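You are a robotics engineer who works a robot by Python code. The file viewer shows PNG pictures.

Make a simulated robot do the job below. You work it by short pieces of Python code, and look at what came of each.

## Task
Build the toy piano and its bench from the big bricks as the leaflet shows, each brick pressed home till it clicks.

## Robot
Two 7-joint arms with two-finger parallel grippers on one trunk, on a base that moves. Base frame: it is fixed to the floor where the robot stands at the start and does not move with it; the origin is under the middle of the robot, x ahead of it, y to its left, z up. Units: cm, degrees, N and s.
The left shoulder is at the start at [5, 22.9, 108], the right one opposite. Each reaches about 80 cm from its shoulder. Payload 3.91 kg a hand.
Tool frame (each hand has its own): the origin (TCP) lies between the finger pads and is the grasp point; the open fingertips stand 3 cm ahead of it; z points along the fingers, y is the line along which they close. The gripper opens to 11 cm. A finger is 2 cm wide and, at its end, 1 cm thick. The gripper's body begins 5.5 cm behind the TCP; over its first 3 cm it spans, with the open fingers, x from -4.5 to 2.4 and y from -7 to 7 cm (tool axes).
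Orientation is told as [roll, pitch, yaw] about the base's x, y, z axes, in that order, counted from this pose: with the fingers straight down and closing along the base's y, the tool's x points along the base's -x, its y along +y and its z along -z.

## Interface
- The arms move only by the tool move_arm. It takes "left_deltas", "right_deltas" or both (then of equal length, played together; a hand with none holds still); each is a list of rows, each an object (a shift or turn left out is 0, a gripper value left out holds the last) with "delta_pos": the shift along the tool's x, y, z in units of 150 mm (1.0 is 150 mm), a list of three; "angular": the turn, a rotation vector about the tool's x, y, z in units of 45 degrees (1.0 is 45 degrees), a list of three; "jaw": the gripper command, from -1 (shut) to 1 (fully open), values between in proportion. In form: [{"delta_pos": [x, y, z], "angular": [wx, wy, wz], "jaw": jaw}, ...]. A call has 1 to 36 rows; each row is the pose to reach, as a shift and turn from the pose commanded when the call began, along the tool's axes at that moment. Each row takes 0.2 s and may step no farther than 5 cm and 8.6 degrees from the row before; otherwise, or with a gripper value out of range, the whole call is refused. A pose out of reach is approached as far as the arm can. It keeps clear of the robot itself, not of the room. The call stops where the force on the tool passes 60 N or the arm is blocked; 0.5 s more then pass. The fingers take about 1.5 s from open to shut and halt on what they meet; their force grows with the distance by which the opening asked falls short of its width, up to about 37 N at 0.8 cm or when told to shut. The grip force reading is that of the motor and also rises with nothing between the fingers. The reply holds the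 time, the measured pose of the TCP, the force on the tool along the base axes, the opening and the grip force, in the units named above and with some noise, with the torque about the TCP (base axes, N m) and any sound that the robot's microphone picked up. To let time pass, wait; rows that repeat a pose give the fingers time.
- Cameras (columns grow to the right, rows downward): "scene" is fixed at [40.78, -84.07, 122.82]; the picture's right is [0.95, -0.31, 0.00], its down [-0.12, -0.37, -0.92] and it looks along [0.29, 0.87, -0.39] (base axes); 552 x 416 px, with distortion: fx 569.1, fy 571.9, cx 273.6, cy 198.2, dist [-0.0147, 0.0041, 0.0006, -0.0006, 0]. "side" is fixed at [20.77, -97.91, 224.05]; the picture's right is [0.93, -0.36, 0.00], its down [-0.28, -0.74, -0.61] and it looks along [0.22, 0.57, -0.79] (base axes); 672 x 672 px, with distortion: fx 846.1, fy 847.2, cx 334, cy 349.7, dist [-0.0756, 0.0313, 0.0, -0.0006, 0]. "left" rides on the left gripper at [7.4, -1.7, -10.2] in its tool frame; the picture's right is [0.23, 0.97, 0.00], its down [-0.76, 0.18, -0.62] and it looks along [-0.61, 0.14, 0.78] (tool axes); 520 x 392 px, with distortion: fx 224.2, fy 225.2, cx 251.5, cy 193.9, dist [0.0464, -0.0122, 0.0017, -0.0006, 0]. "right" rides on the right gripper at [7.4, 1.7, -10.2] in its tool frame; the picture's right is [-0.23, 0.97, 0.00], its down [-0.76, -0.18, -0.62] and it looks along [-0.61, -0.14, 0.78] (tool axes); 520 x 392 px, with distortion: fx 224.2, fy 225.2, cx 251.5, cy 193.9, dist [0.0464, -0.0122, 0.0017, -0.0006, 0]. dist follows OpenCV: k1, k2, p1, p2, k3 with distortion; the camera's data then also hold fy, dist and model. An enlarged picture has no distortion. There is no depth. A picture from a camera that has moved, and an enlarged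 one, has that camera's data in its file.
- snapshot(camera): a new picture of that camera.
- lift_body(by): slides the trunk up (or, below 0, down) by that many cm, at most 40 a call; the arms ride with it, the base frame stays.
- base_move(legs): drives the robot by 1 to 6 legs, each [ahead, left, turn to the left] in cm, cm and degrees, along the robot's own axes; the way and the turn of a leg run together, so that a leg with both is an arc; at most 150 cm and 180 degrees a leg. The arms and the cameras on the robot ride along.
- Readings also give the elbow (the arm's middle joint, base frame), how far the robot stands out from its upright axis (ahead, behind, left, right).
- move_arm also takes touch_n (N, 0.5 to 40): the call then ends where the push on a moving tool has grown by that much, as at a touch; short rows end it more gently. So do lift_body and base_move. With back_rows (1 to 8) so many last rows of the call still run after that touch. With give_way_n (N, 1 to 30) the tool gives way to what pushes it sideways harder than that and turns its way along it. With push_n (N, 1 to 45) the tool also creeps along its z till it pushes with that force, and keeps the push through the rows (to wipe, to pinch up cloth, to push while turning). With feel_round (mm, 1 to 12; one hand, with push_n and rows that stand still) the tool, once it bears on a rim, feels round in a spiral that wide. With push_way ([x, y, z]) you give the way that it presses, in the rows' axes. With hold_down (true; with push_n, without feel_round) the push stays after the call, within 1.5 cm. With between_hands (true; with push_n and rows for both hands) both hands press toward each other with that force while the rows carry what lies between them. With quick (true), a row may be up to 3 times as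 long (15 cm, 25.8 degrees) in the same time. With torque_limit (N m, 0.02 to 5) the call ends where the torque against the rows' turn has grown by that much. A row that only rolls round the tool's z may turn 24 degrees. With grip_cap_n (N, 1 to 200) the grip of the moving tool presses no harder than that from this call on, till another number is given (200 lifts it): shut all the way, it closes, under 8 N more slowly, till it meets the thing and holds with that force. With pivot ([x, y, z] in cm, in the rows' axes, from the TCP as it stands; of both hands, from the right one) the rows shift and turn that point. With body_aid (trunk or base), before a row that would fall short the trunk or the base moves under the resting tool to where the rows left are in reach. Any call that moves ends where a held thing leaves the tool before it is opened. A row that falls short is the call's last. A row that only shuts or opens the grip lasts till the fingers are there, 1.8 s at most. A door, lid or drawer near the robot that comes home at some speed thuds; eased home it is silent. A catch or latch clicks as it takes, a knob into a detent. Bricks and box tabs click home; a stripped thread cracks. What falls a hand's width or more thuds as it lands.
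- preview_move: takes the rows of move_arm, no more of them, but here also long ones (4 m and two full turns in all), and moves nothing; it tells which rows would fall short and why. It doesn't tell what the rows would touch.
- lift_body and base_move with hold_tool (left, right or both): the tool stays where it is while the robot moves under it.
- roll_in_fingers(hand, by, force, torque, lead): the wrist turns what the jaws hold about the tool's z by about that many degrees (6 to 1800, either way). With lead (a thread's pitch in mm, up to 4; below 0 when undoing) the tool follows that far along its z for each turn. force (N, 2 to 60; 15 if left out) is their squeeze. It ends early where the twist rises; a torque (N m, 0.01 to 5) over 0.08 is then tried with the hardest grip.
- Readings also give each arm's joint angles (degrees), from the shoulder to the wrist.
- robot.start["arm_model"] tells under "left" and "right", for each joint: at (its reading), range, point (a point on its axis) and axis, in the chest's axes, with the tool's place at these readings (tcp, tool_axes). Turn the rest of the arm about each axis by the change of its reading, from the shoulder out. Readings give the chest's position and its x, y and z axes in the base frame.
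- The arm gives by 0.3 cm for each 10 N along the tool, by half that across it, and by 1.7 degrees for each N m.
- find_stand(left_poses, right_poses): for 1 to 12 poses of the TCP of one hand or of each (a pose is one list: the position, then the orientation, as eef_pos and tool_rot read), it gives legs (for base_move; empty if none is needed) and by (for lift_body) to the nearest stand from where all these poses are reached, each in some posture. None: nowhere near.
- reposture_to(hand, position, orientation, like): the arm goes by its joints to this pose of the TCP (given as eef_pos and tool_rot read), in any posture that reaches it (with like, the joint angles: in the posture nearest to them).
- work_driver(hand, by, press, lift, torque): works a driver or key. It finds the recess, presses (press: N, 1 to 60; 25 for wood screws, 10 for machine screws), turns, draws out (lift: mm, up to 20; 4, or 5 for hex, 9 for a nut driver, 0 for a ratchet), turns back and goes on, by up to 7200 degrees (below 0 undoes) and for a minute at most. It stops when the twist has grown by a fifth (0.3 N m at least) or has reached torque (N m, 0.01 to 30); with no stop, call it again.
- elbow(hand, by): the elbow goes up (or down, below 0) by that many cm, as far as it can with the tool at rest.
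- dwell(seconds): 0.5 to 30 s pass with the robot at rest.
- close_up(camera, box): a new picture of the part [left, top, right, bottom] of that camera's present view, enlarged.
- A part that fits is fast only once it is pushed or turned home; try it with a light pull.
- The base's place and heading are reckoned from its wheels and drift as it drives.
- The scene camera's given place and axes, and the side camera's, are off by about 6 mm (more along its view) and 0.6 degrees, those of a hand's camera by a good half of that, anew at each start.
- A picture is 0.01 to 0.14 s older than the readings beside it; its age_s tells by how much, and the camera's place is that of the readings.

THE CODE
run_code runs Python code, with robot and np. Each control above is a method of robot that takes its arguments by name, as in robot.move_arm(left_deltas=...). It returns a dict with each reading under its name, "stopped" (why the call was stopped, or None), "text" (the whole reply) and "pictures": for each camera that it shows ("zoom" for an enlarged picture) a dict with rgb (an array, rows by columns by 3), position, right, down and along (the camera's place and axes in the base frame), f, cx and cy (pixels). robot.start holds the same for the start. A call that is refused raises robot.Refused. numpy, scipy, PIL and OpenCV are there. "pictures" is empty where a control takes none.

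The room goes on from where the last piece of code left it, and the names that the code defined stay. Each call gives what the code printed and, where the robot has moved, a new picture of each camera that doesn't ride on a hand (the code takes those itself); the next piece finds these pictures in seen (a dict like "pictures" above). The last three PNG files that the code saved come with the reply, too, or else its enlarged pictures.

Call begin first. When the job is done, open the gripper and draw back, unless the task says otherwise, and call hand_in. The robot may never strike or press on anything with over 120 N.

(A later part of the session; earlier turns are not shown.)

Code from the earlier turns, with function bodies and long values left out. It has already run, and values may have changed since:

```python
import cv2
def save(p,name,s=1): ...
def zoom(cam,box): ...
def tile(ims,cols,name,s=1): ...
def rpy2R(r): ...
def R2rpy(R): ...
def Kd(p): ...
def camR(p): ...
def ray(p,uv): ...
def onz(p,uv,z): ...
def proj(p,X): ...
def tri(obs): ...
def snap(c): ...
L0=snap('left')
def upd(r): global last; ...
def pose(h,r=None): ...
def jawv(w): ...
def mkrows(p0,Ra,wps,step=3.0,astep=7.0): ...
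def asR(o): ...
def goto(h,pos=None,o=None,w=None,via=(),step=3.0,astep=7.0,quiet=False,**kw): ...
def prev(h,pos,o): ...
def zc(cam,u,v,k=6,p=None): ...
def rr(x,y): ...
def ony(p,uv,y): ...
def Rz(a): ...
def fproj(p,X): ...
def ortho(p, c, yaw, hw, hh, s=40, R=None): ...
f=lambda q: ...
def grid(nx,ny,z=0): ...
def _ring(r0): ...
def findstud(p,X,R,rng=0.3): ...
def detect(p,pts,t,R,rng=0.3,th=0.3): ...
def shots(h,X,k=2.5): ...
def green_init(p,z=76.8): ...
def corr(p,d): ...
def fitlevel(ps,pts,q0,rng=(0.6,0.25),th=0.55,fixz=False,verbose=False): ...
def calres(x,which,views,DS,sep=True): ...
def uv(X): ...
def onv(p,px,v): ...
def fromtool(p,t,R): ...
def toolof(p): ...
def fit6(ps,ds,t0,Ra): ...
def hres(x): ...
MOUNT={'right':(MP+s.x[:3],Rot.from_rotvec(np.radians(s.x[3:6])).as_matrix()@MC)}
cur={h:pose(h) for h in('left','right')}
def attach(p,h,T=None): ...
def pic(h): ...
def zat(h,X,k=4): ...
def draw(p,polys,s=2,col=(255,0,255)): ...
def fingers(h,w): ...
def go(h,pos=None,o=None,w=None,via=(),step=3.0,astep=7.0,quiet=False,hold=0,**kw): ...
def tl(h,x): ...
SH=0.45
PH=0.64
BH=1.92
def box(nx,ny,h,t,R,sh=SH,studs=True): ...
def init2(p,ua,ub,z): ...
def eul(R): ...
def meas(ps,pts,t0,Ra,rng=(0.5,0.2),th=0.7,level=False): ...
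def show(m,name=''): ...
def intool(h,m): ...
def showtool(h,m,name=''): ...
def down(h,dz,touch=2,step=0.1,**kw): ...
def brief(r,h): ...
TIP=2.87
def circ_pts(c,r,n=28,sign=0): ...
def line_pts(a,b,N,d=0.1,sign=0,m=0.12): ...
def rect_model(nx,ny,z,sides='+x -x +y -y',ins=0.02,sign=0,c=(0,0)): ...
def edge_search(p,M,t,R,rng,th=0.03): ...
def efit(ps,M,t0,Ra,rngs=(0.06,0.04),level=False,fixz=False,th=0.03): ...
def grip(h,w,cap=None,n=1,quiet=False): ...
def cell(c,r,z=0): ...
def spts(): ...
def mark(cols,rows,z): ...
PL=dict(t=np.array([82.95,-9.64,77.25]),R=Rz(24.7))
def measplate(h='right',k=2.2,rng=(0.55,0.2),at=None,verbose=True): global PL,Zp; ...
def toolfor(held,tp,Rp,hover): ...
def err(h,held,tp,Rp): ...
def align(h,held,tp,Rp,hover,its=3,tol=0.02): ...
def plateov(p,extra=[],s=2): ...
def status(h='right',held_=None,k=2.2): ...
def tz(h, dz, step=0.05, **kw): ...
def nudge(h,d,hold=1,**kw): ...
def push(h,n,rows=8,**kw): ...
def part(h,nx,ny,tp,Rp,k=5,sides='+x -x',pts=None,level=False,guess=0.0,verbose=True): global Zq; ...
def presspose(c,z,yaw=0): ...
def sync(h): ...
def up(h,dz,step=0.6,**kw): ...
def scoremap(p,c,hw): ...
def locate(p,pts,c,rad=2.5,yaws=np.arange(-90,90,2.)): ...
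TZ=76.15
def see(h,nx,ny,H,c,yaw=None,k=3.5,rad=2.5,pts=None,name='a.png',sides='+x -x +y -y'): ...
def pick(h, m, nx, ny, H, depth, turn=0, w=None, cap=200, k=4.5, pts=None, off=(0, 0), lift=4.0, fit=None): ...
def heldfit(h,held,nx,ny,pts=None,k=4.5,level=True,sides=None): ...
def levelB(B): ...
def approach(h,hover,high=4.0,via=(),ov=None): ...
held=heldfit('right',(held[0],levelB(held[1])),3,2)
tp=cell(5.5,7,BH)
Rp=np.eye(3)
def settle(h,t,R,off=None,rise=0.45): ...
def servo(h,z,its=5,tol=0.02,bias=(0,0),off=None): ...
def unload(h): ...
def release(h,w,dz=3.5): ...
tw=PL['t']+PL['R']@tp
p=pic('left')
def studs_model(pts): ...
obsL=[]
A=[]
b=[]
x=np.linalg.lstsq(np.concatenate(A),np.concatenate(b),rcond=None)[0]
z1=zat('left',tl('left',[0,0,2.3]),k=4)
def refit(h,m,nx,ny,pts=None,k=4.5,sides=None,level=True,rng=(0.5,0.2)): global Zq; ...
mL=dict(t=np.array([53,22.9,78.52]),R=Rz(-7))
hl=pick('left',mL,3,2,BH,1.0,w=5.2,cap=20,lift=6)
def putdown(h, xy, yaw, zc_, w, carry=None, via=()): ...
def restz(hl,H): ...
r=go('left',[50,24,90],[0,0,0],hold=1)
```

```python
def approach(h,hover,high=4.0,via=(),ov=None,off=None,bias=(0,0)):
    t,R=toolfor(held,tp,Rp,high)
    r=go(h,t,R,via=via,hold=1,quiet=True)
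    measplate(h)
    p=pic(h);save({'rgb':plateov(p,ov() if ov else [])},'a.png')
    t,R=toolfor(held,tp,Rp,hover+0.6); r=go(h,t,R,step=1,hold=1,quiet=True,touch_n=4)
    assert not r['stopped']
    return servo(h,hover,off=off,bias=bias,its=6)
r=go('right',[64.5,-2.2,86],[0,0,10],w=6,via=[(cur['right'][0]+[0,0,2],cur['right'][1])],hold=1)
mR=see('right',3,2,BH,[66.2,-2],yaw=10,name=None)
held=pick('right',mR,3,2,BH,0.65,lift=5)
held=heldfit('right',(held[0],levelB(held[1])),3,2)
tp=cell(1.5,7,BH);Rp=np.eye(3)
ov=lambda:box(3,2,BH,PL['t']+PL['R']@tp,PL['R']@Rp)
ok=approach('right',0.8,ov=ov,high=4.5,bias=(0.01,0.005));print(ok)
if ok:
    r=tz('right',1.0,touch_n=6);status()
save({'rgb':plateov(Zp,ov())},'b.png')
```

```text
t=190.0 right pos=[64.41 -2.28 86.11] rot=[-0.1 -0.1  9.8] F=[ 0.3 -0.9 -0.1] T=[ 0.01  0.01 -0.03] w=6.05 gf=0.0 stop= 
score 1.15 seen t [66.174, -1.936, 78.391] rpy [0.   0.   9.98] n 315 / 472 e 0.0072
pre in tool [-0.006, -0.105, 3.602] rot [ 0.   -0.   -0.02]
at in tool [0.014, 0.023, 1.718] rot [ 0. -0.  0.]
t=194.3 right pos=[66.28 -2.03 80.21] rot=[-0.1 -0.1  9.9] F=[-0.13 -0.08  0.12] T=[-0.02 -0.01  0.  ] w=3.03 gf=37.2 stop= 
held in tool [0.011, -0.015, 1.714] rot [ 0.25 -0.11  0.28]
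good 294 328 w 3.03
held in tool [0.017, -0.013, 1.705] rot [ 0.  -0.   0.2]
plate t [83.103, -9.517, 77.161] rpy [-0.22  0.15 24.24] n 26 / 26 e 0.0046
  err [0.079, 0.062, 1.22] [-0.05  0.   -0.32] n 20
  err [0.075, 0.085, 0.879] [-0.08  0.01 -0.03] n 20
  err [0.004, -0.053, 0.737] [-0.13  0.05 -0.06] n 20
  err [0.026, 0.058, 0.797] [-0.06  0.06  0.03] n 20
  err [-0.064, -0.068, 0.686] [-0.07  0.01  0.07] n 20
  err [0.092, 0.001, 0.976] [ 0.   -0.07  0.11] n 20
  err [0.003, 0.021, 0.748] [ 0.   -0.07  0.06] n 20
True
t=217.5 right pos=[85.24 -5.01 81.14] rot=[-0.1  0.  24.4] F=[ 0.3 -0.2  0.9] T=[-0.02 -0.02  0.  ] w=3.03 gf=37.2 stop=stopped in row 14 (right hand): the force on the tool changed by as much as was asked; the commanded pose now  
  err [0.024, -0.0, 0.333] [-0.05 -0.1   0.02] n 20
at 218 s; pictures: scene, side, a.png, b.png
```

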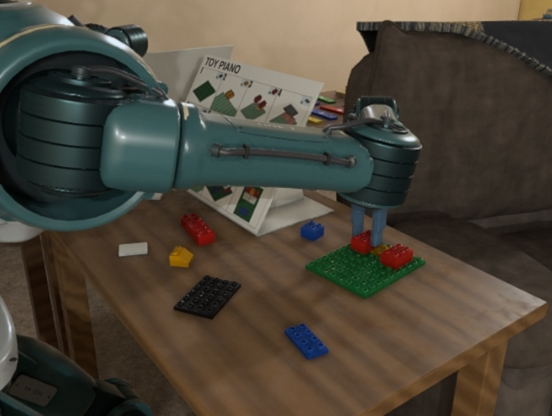

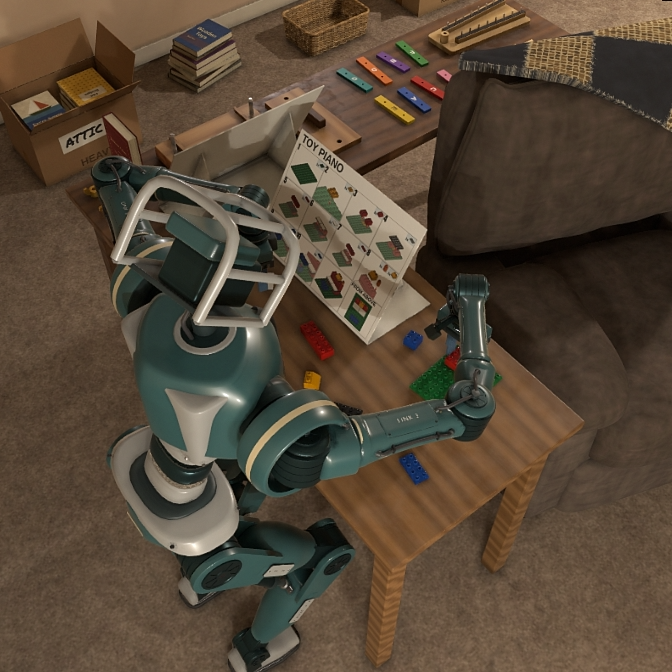

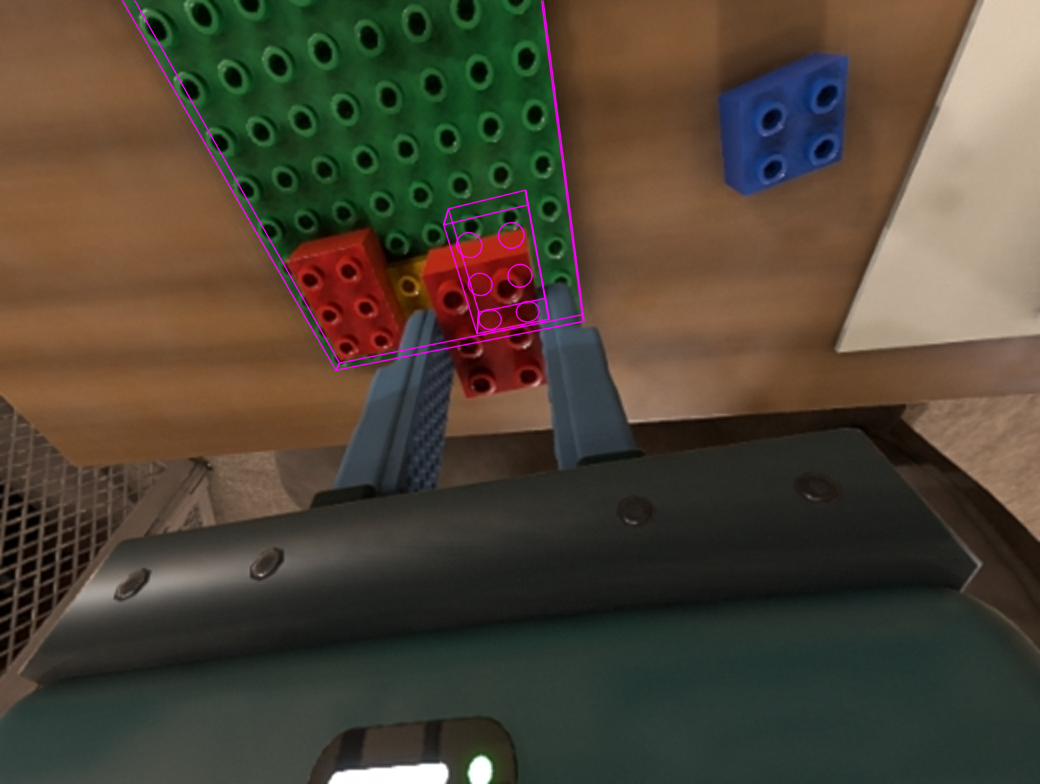

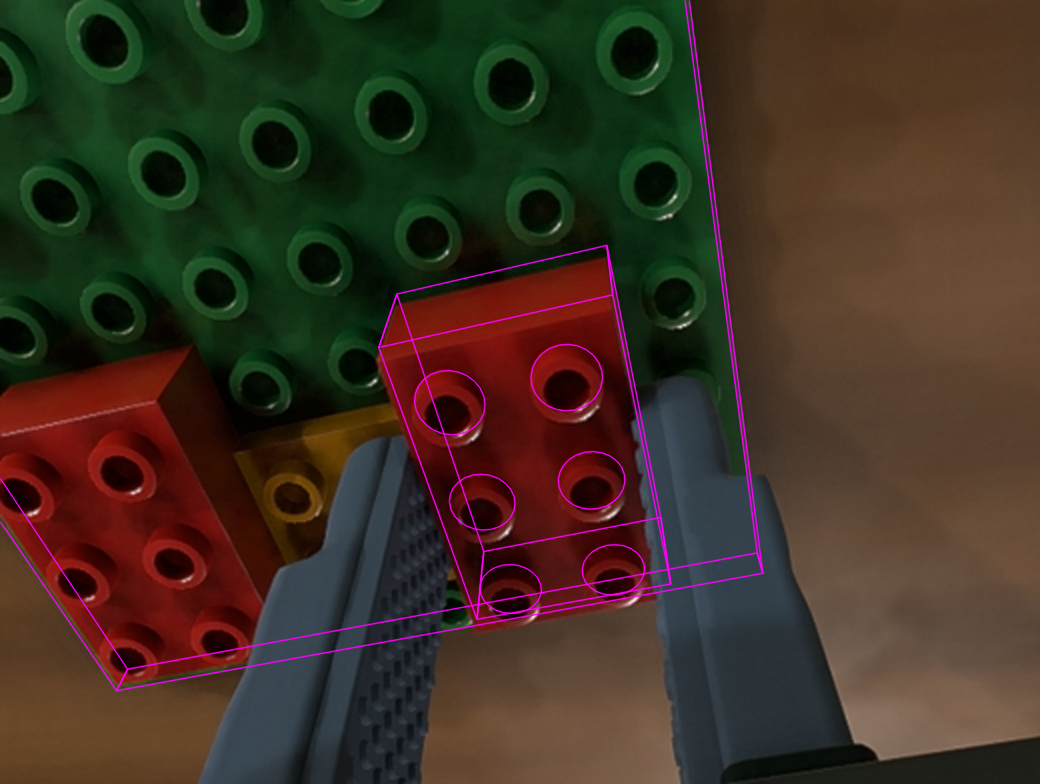

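```python
def unload(h):
    Fs=[]
    for i in range(8):
        r=upd(robot.dwell(seconds=0.5));F=r[h+'_mean force'][2];Fs.append(F)
        if F<2.0: break
        dz=max(0.12,F*0.035)
        r=upd(robot.move_arm(**{h+'_deltas':[{'delta_pos':[0,0,-dz/15*k/3]} for k in (1,2,3)]}))
        if 'heard' in r: brief(r,h)
    print('  unload',Fs);sync(h)
r=push('right',32,14)
d,e=status()
if r.get('heard')=='click':
    release('right',4.4)
    mark([1,2],[6,7,8],BH)
    measplate();m,d,e=part('right',3,2,tp,Rp,k=4.5,sides=None)
    save({'rgb':draw(Zq,ov(),2)},'b.png')
    r=go('right',[56,-11,87],[0,0,-45],w=9,via=[(cur['right'][0]+[0,0,2],cur['right'][1])],hold=1)
    save(pic('right'),'c.png',2)
    mK=see('right',4,6,PH,[55.8,-10.8],k=2.8)
```

```text
t=220.6 right pos=[85.34 -4.88 80.93] rot=[-0.2 -0.2 24.4] F=[-3.33 -5.86 27.16] T=[-0.21  0.16  0.03] w=3.03 gf=37.1 stop= {'heard': 'click'}
  err [0.016, 0.004, 0.005] [ 0.04 -0.37  0.06] n 20
  unload [32.09, 9.78, 4.66, 3.77, 0.07]
plate t [82.886, -9.473, 77.398] rpy [ 0.13  0.1  24.53] n 31 / 31 e 0.0067
  part off [0.022, 0.005, -0.02] [-0.06 -0.01 -0.04] 316 / 327
t=231.1 right pos=[ 56.05 -11.16  87.06] rot=[ -0.1   0.1 -45.1] F=[ 0.  -0.4 -0.1] T=[-0.03  0.01 -0.01] w=8.97 gf=0.0 stop= 
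score 1.13 seen t [55.916, -10.716, 77.267] rpy [ -0.     0.   -40.41] n 1131 / 1594 e 0.0070
at 231 s; pictures: scene, side, b.png, c.png, a.png
```

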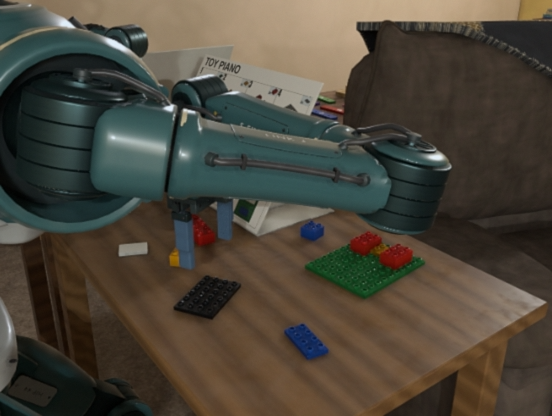

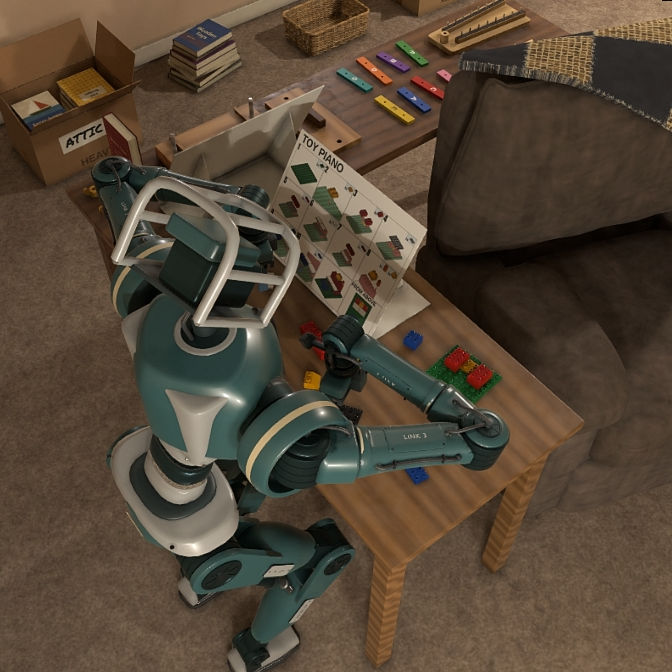

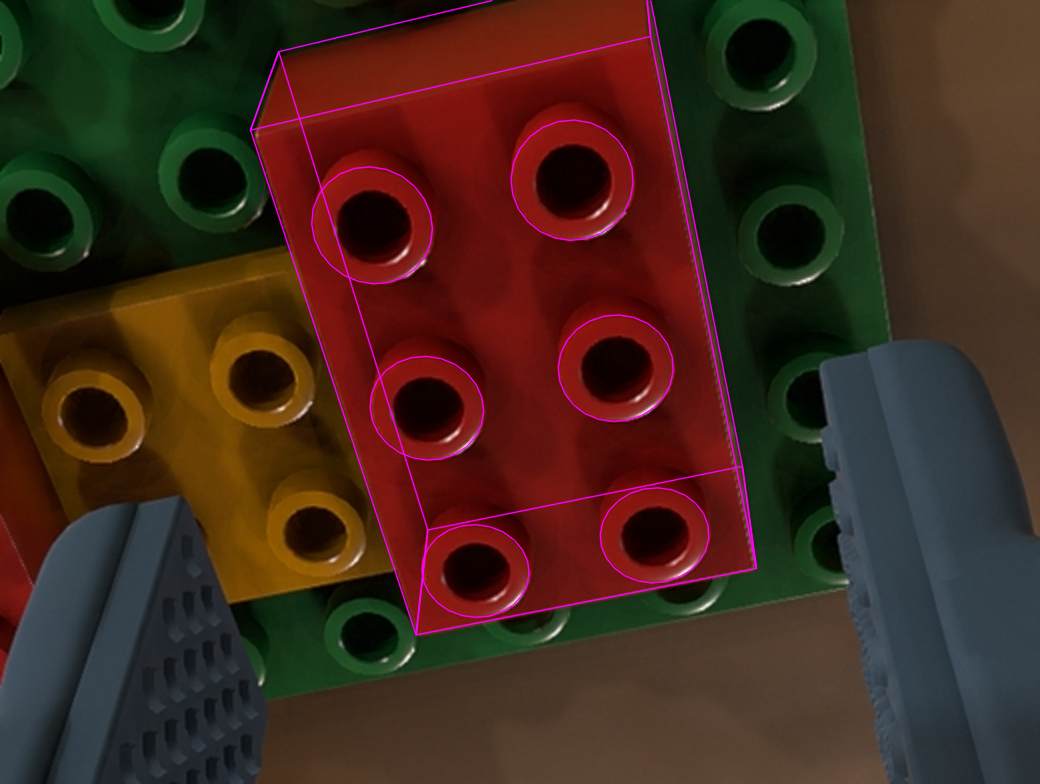

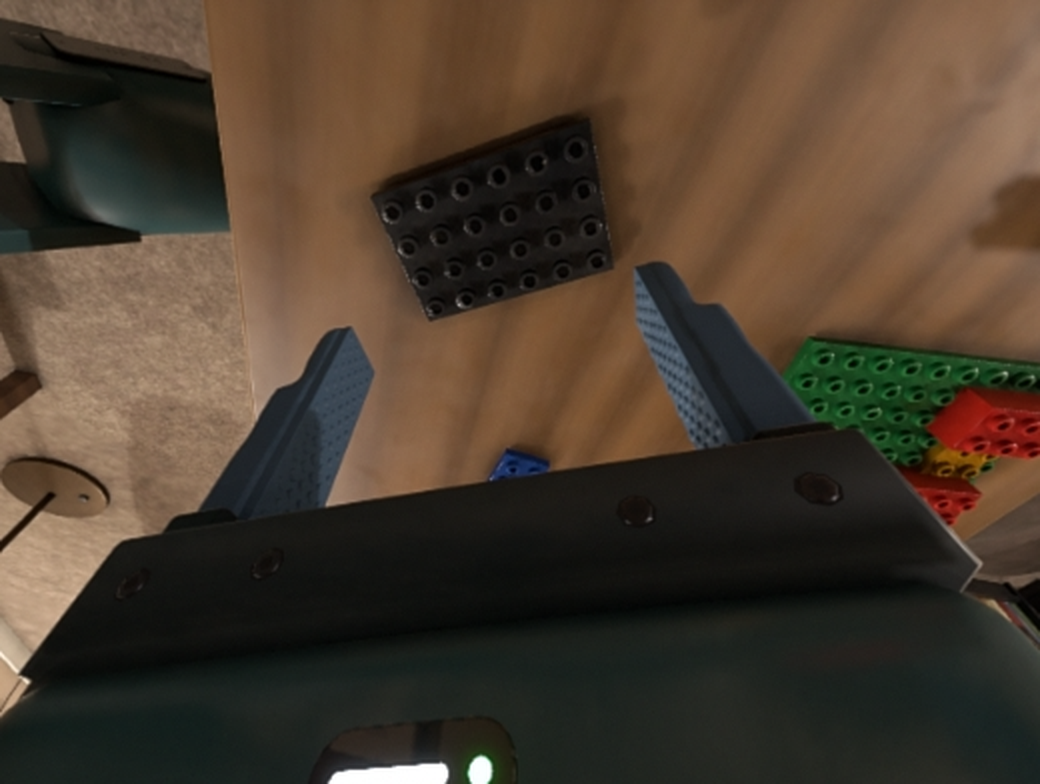

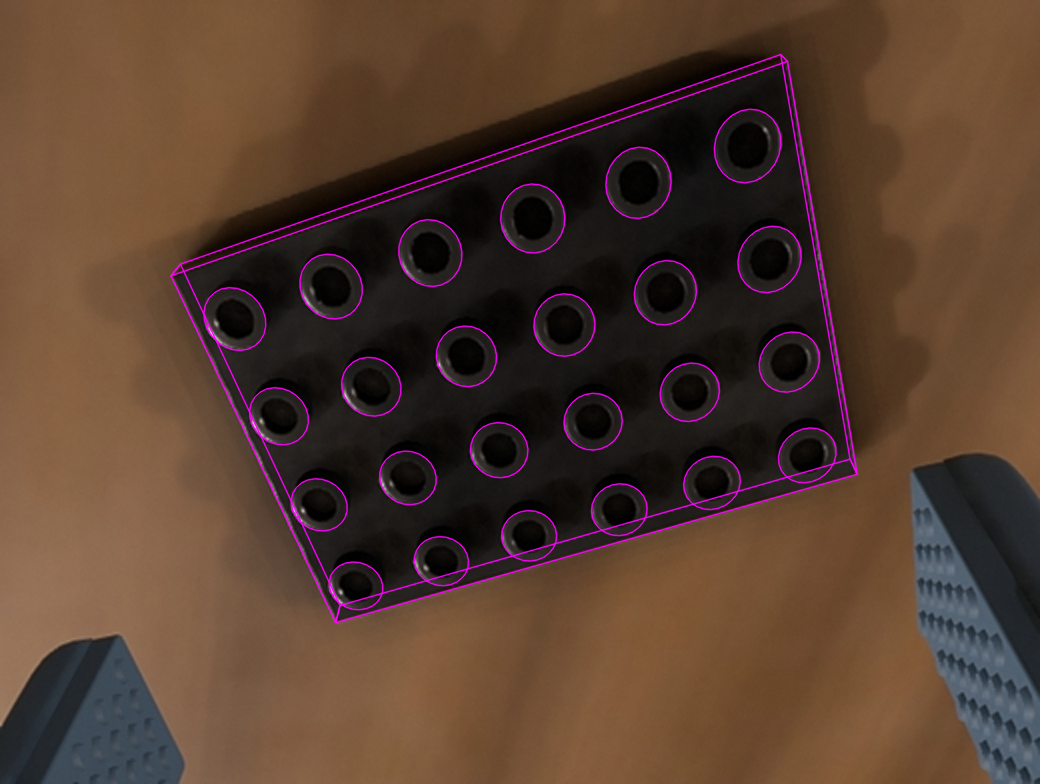

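```python
held=pick('right',mK,4,6,PH,0.48,w=11,k=2.8,off=(0.7,0),lift=5)
held=heldfit('right',(held[0],levelB(held[1])),4,6,k=2.8,level=False)
```

```text
pre in tool [0.636, -0.081, 3.632] rot [ 0.   -0.   -0.05]
at in tool [0.6, 0.025, 1.961] rot [ 0.   -0.   -0.03]
t=235.4 right pos=[ 56.38 -11.39  79.22] rot=[ -0.2   0.2 -40.6] F=[ 0.13 -0.06  0.04] T=[-0.01 -0.02  0.01] w=9.47 gf=37.1 stop= 
held in tool [0.608, -0.021, 1.96] rot [ 0.19 -0.07 -0.  ]
good 1146 1320 w 9.47
held in tool [0.607, -0.019, 1.963] rot [ 0.18 -0.05 -0.01]
at 237 s; pictures: scene, side, a.png
```

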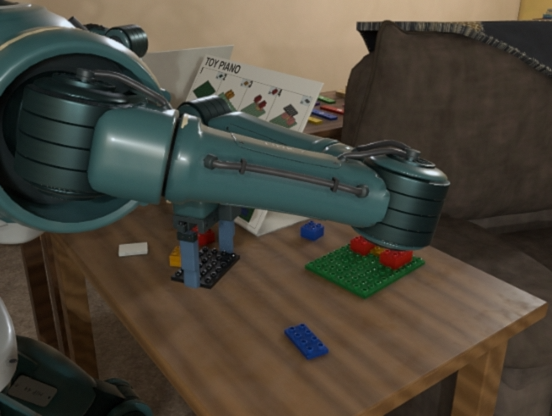

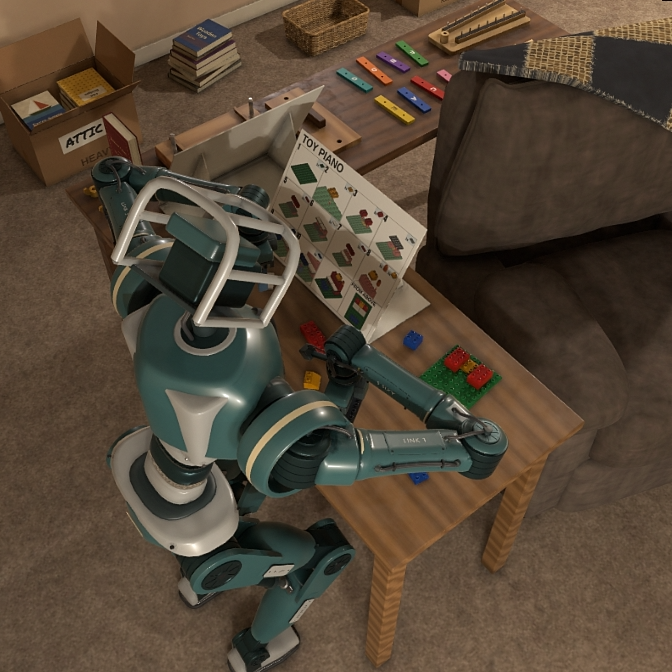

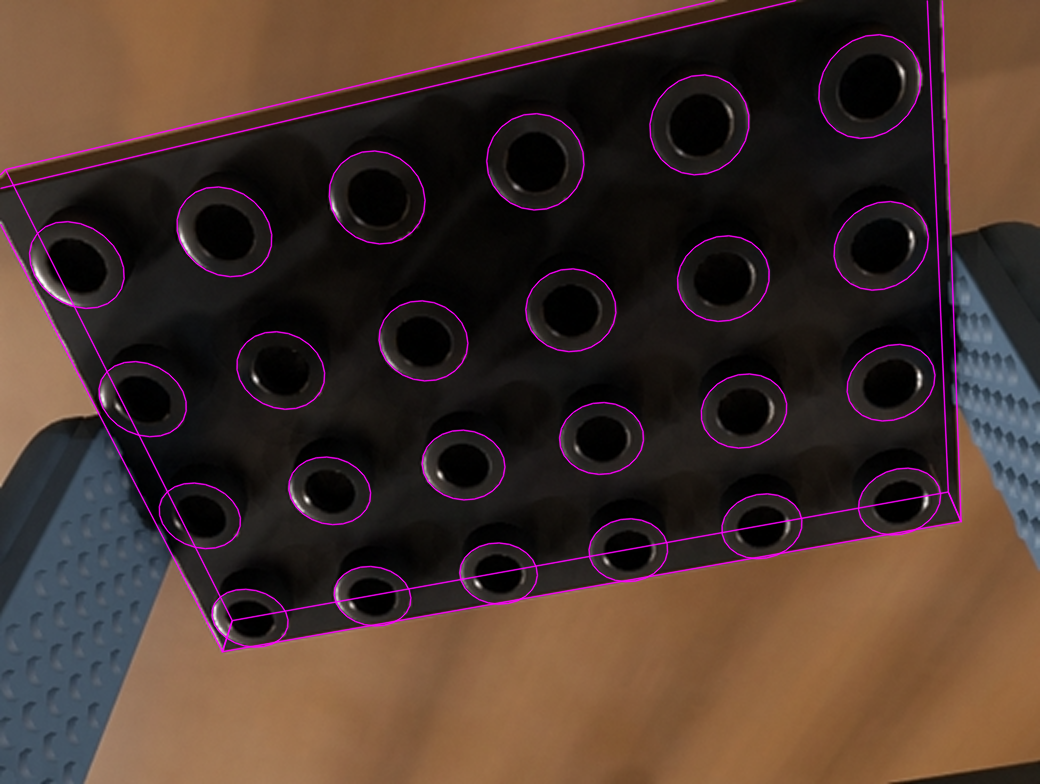

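```python
HB=None  # held box (nx,ny,H)
built=[(2,2,PH,cell(3.5,7.5,PH)),(3,2,BH,cell(5.5,7,BH)),(3,2,BH,cell(1.5,7,BH))]
def hull(p,nx,ny,H,t,R,sh=SH):
    X=np.array([[a*nx*0.8,b*ny*0.8,z] for a in(1,-1) for b in(1,-1) for z in(-sh,-sh-H)])@R.T+t
    return cv2.convexHull(fproj(p,X).astype(np.float32))
def visible(p,h):
    P_=spts();W=P_@PL['R'].T+PL['t'];u=fproj(p,W);rad=0.45*p['f']/np.linalg.norm(W-p['position'],axis=1)
    hs=[(hull(p,nx,ny,H,PL['t']+PL['R']@t,PL['R']),t[2]) for nx,ny,H,t in built]
    if HB: hs.append((hull(p,*HB[:3],tl(h,held[0]),cur[h][1]@held[1],*HB[3:]),99))
    keep=[all(z<=x[2]+0.1 or cv2.pointPolygonTest(hl_,(float(a[0]),float(a[1])),True)<-r_*0.8 for hl_,z in hs) for x,a,r_ in zip(P_,u,rad)]
    return P_[keep]
KP=2.2;AT=[1.2,0,3.0]
def measplate(h='right',k=None,rng=(0.55,0.2),at=None,verbose=True):
    global PL,Zp
    X=tl(h,AT) if at is None else at
    Zp=zat(h,X,k or KP)
    m=meas([Zp],visible(Zp,h),PL['t'],PL['R'],rng=rng,th=0.75)
    if verbose: show(m,'plate')
    assert m['good']>=7,m
    PL=m; return m
def status(h='right',held_=None):
    measplate(h,verbose=False);d,e=err(h,held_ or held,tp,Rp);print('  err',d.round(3).tolist(),e,'n',PL['good'],'/',PL['n'])
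    return d,e
def servo(h,z,its=8,tol=0.025,bias=(0,0),off=None):
    d,e=status(h)
    for i in range(its):
        t,R=cur[h]; g=1.0 if i<2 else 0.5
        if np.abs(e).max()>0.2 and i<3:
            t,R=toolfor(held,tp+[bias[0],bias[1],0],Rp,z)
        else: t=t+PL['R']@(g*np.array([bias[0]-d[0],bias[1]-d[1],z-d[2]]))
        r=settle(h,t,R,off); d,e=status(h)
        if r['stopped']: return False
        if np.hypot(*(d[:2]-bias))<tol*(1+0.1*i) and abs(z-d[2])<0.15 and np.abs(e).max()<0.35: return True
    return False
def approach(h,hover,high=4.0,via=(),ov=None,off=None,bias=(0,0)):
    t,R=toolfor(held,tp,Rp,high)
    r=go(h,t,R,via=via,hold=1,quiet=True)
    measplate(h)
    p=pic(h);save({'rgb':plateov(p,ov() if ov else [])},'a.png')
    t,R=toolfor(held,tp,Rp,hover+0.6); r=go(h,t,R,step=1,hold=1,quiet=True,touch_n=4)
    assert not r['stopped']
    return servo(h,hover,off=off,bias=bias)
HB=(4,6,PH);KP=1.6
tp=cell(3.5,6.5,BH+PH);Rp=np.eye(3)
ov=lambda:box(*HB[:3],PL['t']+PL['R']@tp,PL['R']@Rp)
ok=approach('right',0.75,ov=ov,high=3.0,bias=(0.01,0),via=[(cur['right'][0]+[0,0,1.5],cur['right'][1])]);print(ok)
if ok:
    r=tz('right',1.0,touch_n=6);status()
save({'rgb':plateov(Zp,ov())},'b.png')
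```

```text
plate t [82.761, -9.511, 77.299] rpy [ 0.04 -0.29 24.51] n 22 / 22 e 0.0055
  err [-0.085, -0.067, 1.347] [-0.4   0.05 -0.12] n 15 / 15
  err [0.005, 0.003, 0.628] [ 0.34  0.3  -0.02] n 15 / 15
True
t=247.2 right pos=[86.25 -8.02 82.1 ] rot=[ 0.2  0.1 24.5] F=[-0.1  0.1 -0.1] T=[-0.05 -0.04  0.03] w=9.47 gf=36.7 stop=stopped in row 17 (right hand): the force on the tool changed by as much as was asked; the commanded pose now  
  err [0.045, 0.013, 0.308] [ 0.17  0.24 -0.05] n 16 / 16
at 247 s; pictures: scene, side, a.png, b.png
```

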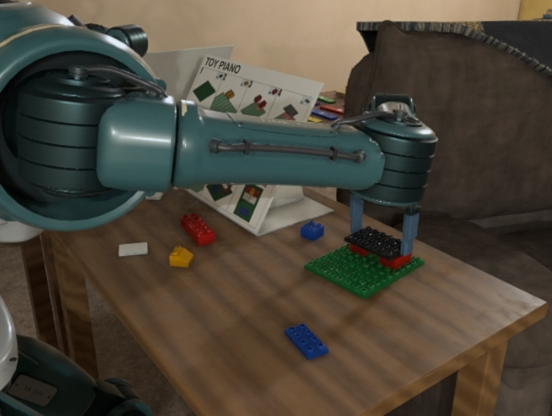

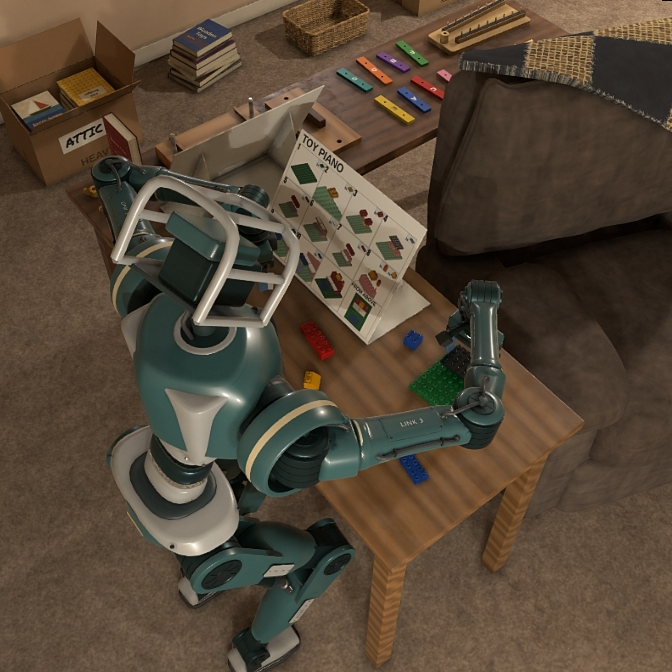

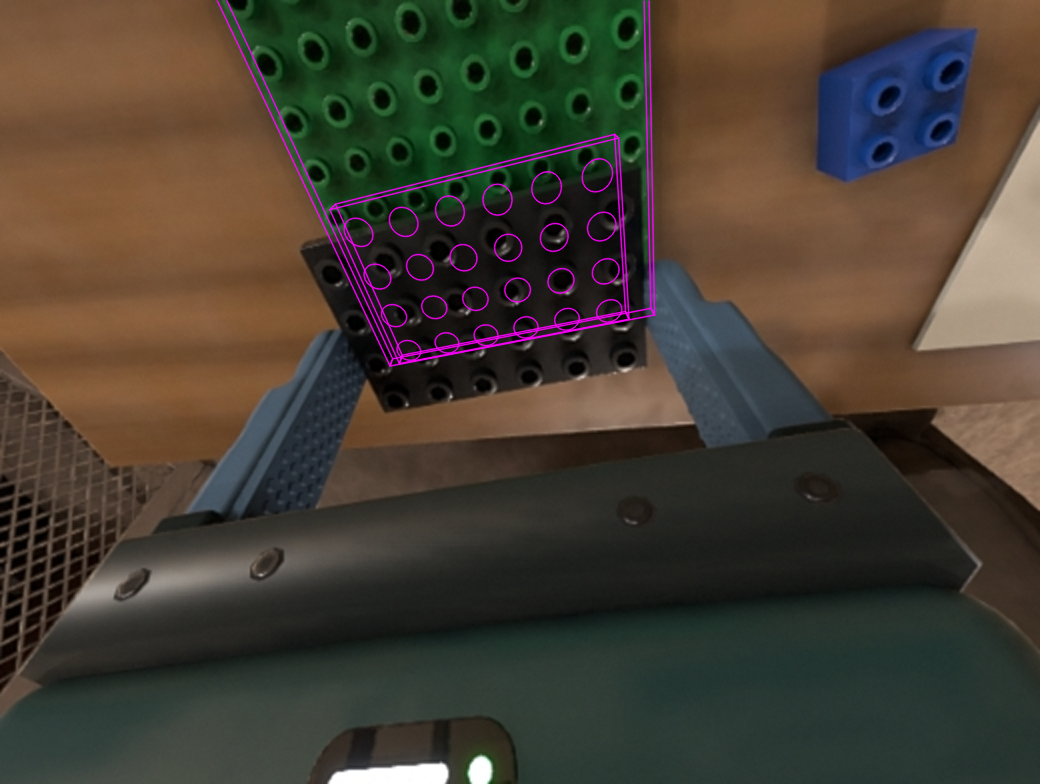

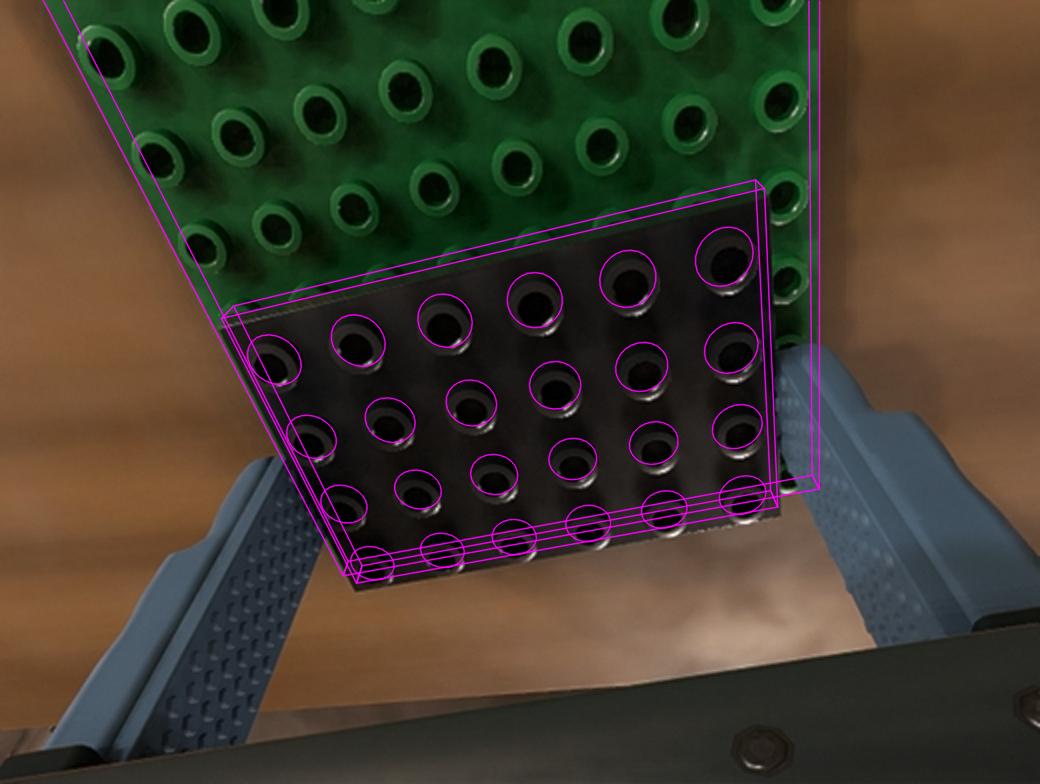

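```python
r=push('right',38,16)
d,e=status()
hh=heldfit('right',held,4,6,k=2.8,level=False)
status(held_=hh)
save({'rgb':plateov(Zp,ov())},'b.png')
```

```text
t=250.7 right pos=[86.23 -8.05 81.5 ] rot=[ 0.1 -0.4 24.5] F=[-4.76 -4.57 31.7 ] T=[-0.24  0.08  0.  ] w=9.47 gf=36.3 stop= {'heard': 'click'}
  err [0.079, 0.021, -0.259] [ 0.05 -0.18 -0.1 ] n 16 / 16
held in tool [0.636, -0.015, 1.749] rot [-0.07  0.47  0.09]
  err [0.05, 0.026, -0.044] [-0.2   0.33 -0.  ] n 16 / 16
at 251 s; pictures: scene, side, b.png
```

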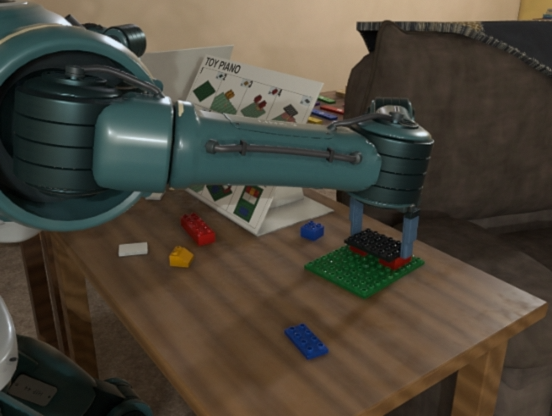

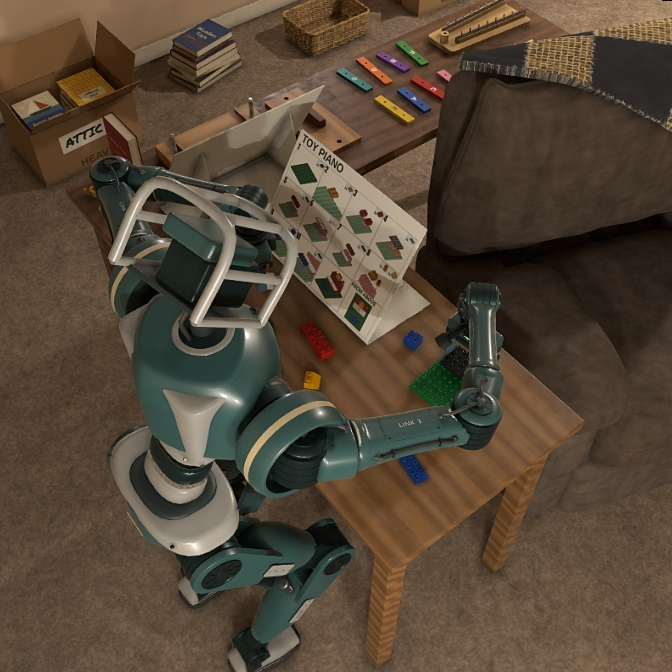

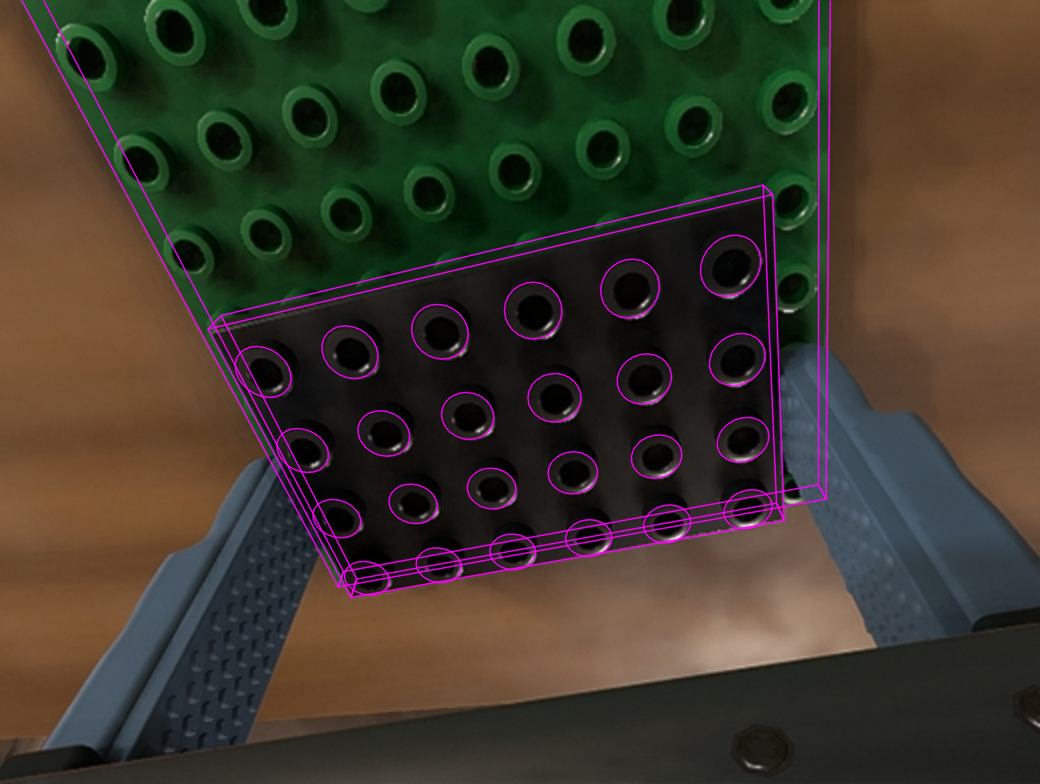

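```python
release('right',11,dz=3);HB=None
measplate();m,d,e=part('right',4,6,tp,Rp,k=2.8,sides=None)
built.append((4,6,PH,tp));mark(range(1,7),range(5,9),BH+PH)
def pressat(c,z,F,yaw=0,w=0.6,rows=12,clear=1.2):
    h='right'
    t,R=presspose(c,z+clear,yaw)
    r=go(h,t,R,w=w,via=[(np.r_[t[:2],max(cur[h][0][2],t[2])],R)],hold=2,quiet=True)
    measplate(verbose=False)
    t,R=presspose(c,z+0.4,yaw);r=go(h,t,R,step=0.4,touch_n=4,quiet=True)
    if not r['stopped']: r=tz(h,0.9,step=0.1,touch_n=4)
    r=push(h,F,rows)
    measplate(verbose=False);print('  tip rel',(PL['R'].T@(tl(h,[0,0,TIP])-PL['t'])-[c[0],c[1],z]).round(3).tolist())
    up(h,F*0.045+clear,step=0.5)
    return r
grip('right',0.6,quiet=True)
pressat(cell(1.5,7),BH+PH,30)
pressat(cell(5.5,7),BH+PH,30)
r=go('right',cur['right'][0]+[0,0,2],w=6,hold=2,quiet=True)
measplate();save({'rgb':plateov(Zp,box(4,6,PH,PL['t']+PL['R']@tp,PL['R']))},'b.png')
```

```text
unload [36.43, 14.09, 5.92, 3.09, 2.29, 0.4]
plate t [82.794, -9.624, 77.254] rpy [ 0.26 -0.07 24.6 ] n 19 / 19 e 0.0071
  part off [0.036, 0.034, -0.011] [-0.33  0.2  -0.03] 1069 / 1330
t=265.0 right pos=[85.14 -5.17 82.66] rot=[ 0.6  0.4 24.9] F=[ 0.1 -0.8  1.1] T=[0.   0.03 0.02] w=0.63 gf=0.0 stop=stopped in row 6 (right hand): the force on the tool changed by as much as was asked; the commanded pose now l 
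t=267.6 right pos=[85.12 -5.15 82.64] rot=[ 0.3 -0.1 24.9] F=[-2.33 -2.7  25.66] T=[-0.28  0.01  0.05] w=0.65 gf=0.5 stop= 
  tip rel [0.056, -0.049, -0.057]
t=273.5 right pos=[ 87.58 -10.91  82.6 ] rot=[ 0.   0.6 24.6] F=[ 0.2 -0.5  0.8] T=[-0.01  0.02 -0.01] w=0.66 gf=0.0 stop=stopped in row 7 (right hand): the force on the tool changed by as much as was asked; the commanded pose now l 
t=276.1 right pos=[ 87.58 -10.9   82.59] rot=[ 0.   0.1 24.4] F=[-4.42 -5.24 26.01] T=[-0.11  0.12  0.03] w=0.64 gf=0.1 stop= 
  tip rel [-0.155, -0.004, -0.094]
plate t [82.81, -9.792, 77.369] rpy [-0.41  0.69 24.57] n 37 / 37 e 0.0083
at 279 s; pictures: scene, side, b.png
```

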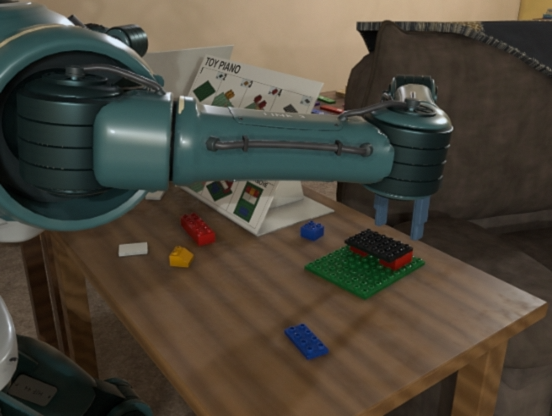

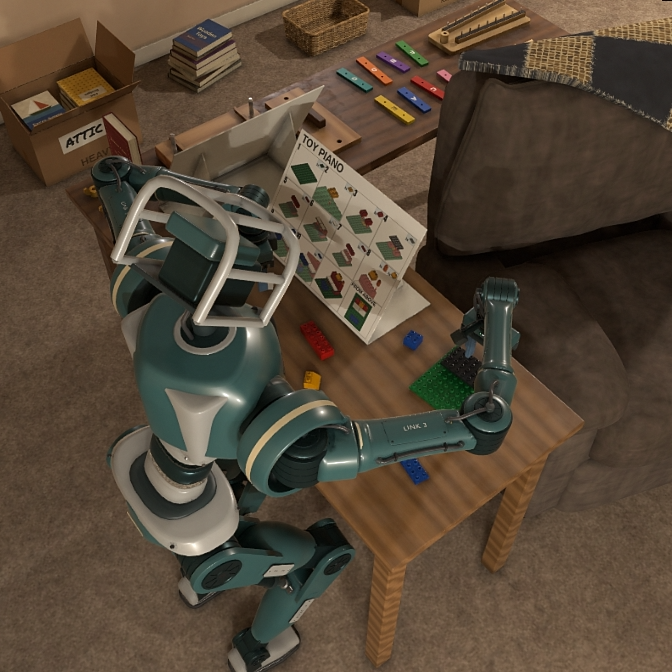

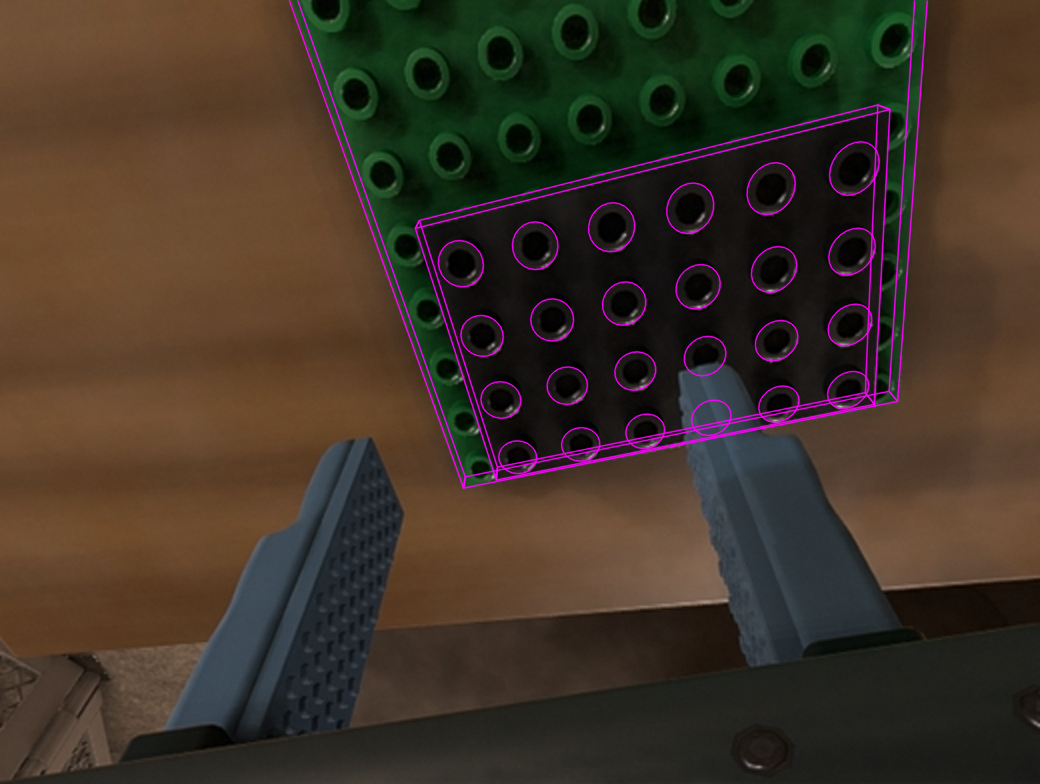

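```python
r=go('right',[86,-16,92],[0,0,24],quiet=True)
r=go('left',[39,39,86.5],[0,0,14],w=7,hold=1)
save(pic('left'),'b.png',2)
mL=see('left',6,2,BH,[39.5,39.8],k=2.8)
```

```text
t=282.1 left pos=[38.78 39.06 86.53] rot=[ 0.  -0.2 14.3] F=[-0.6  0.6  0.5] T=[ 0.05 -0.02  0.  ] w=6.96 gf=0.1 stop= 
score 1.09 seen t [39.248, 38.736, 78.374] rpy [ 0.    0.   24.75] n 600 / 868 e 0.0080
at 282 s; pictures: scene, side, b.png, a.png
```

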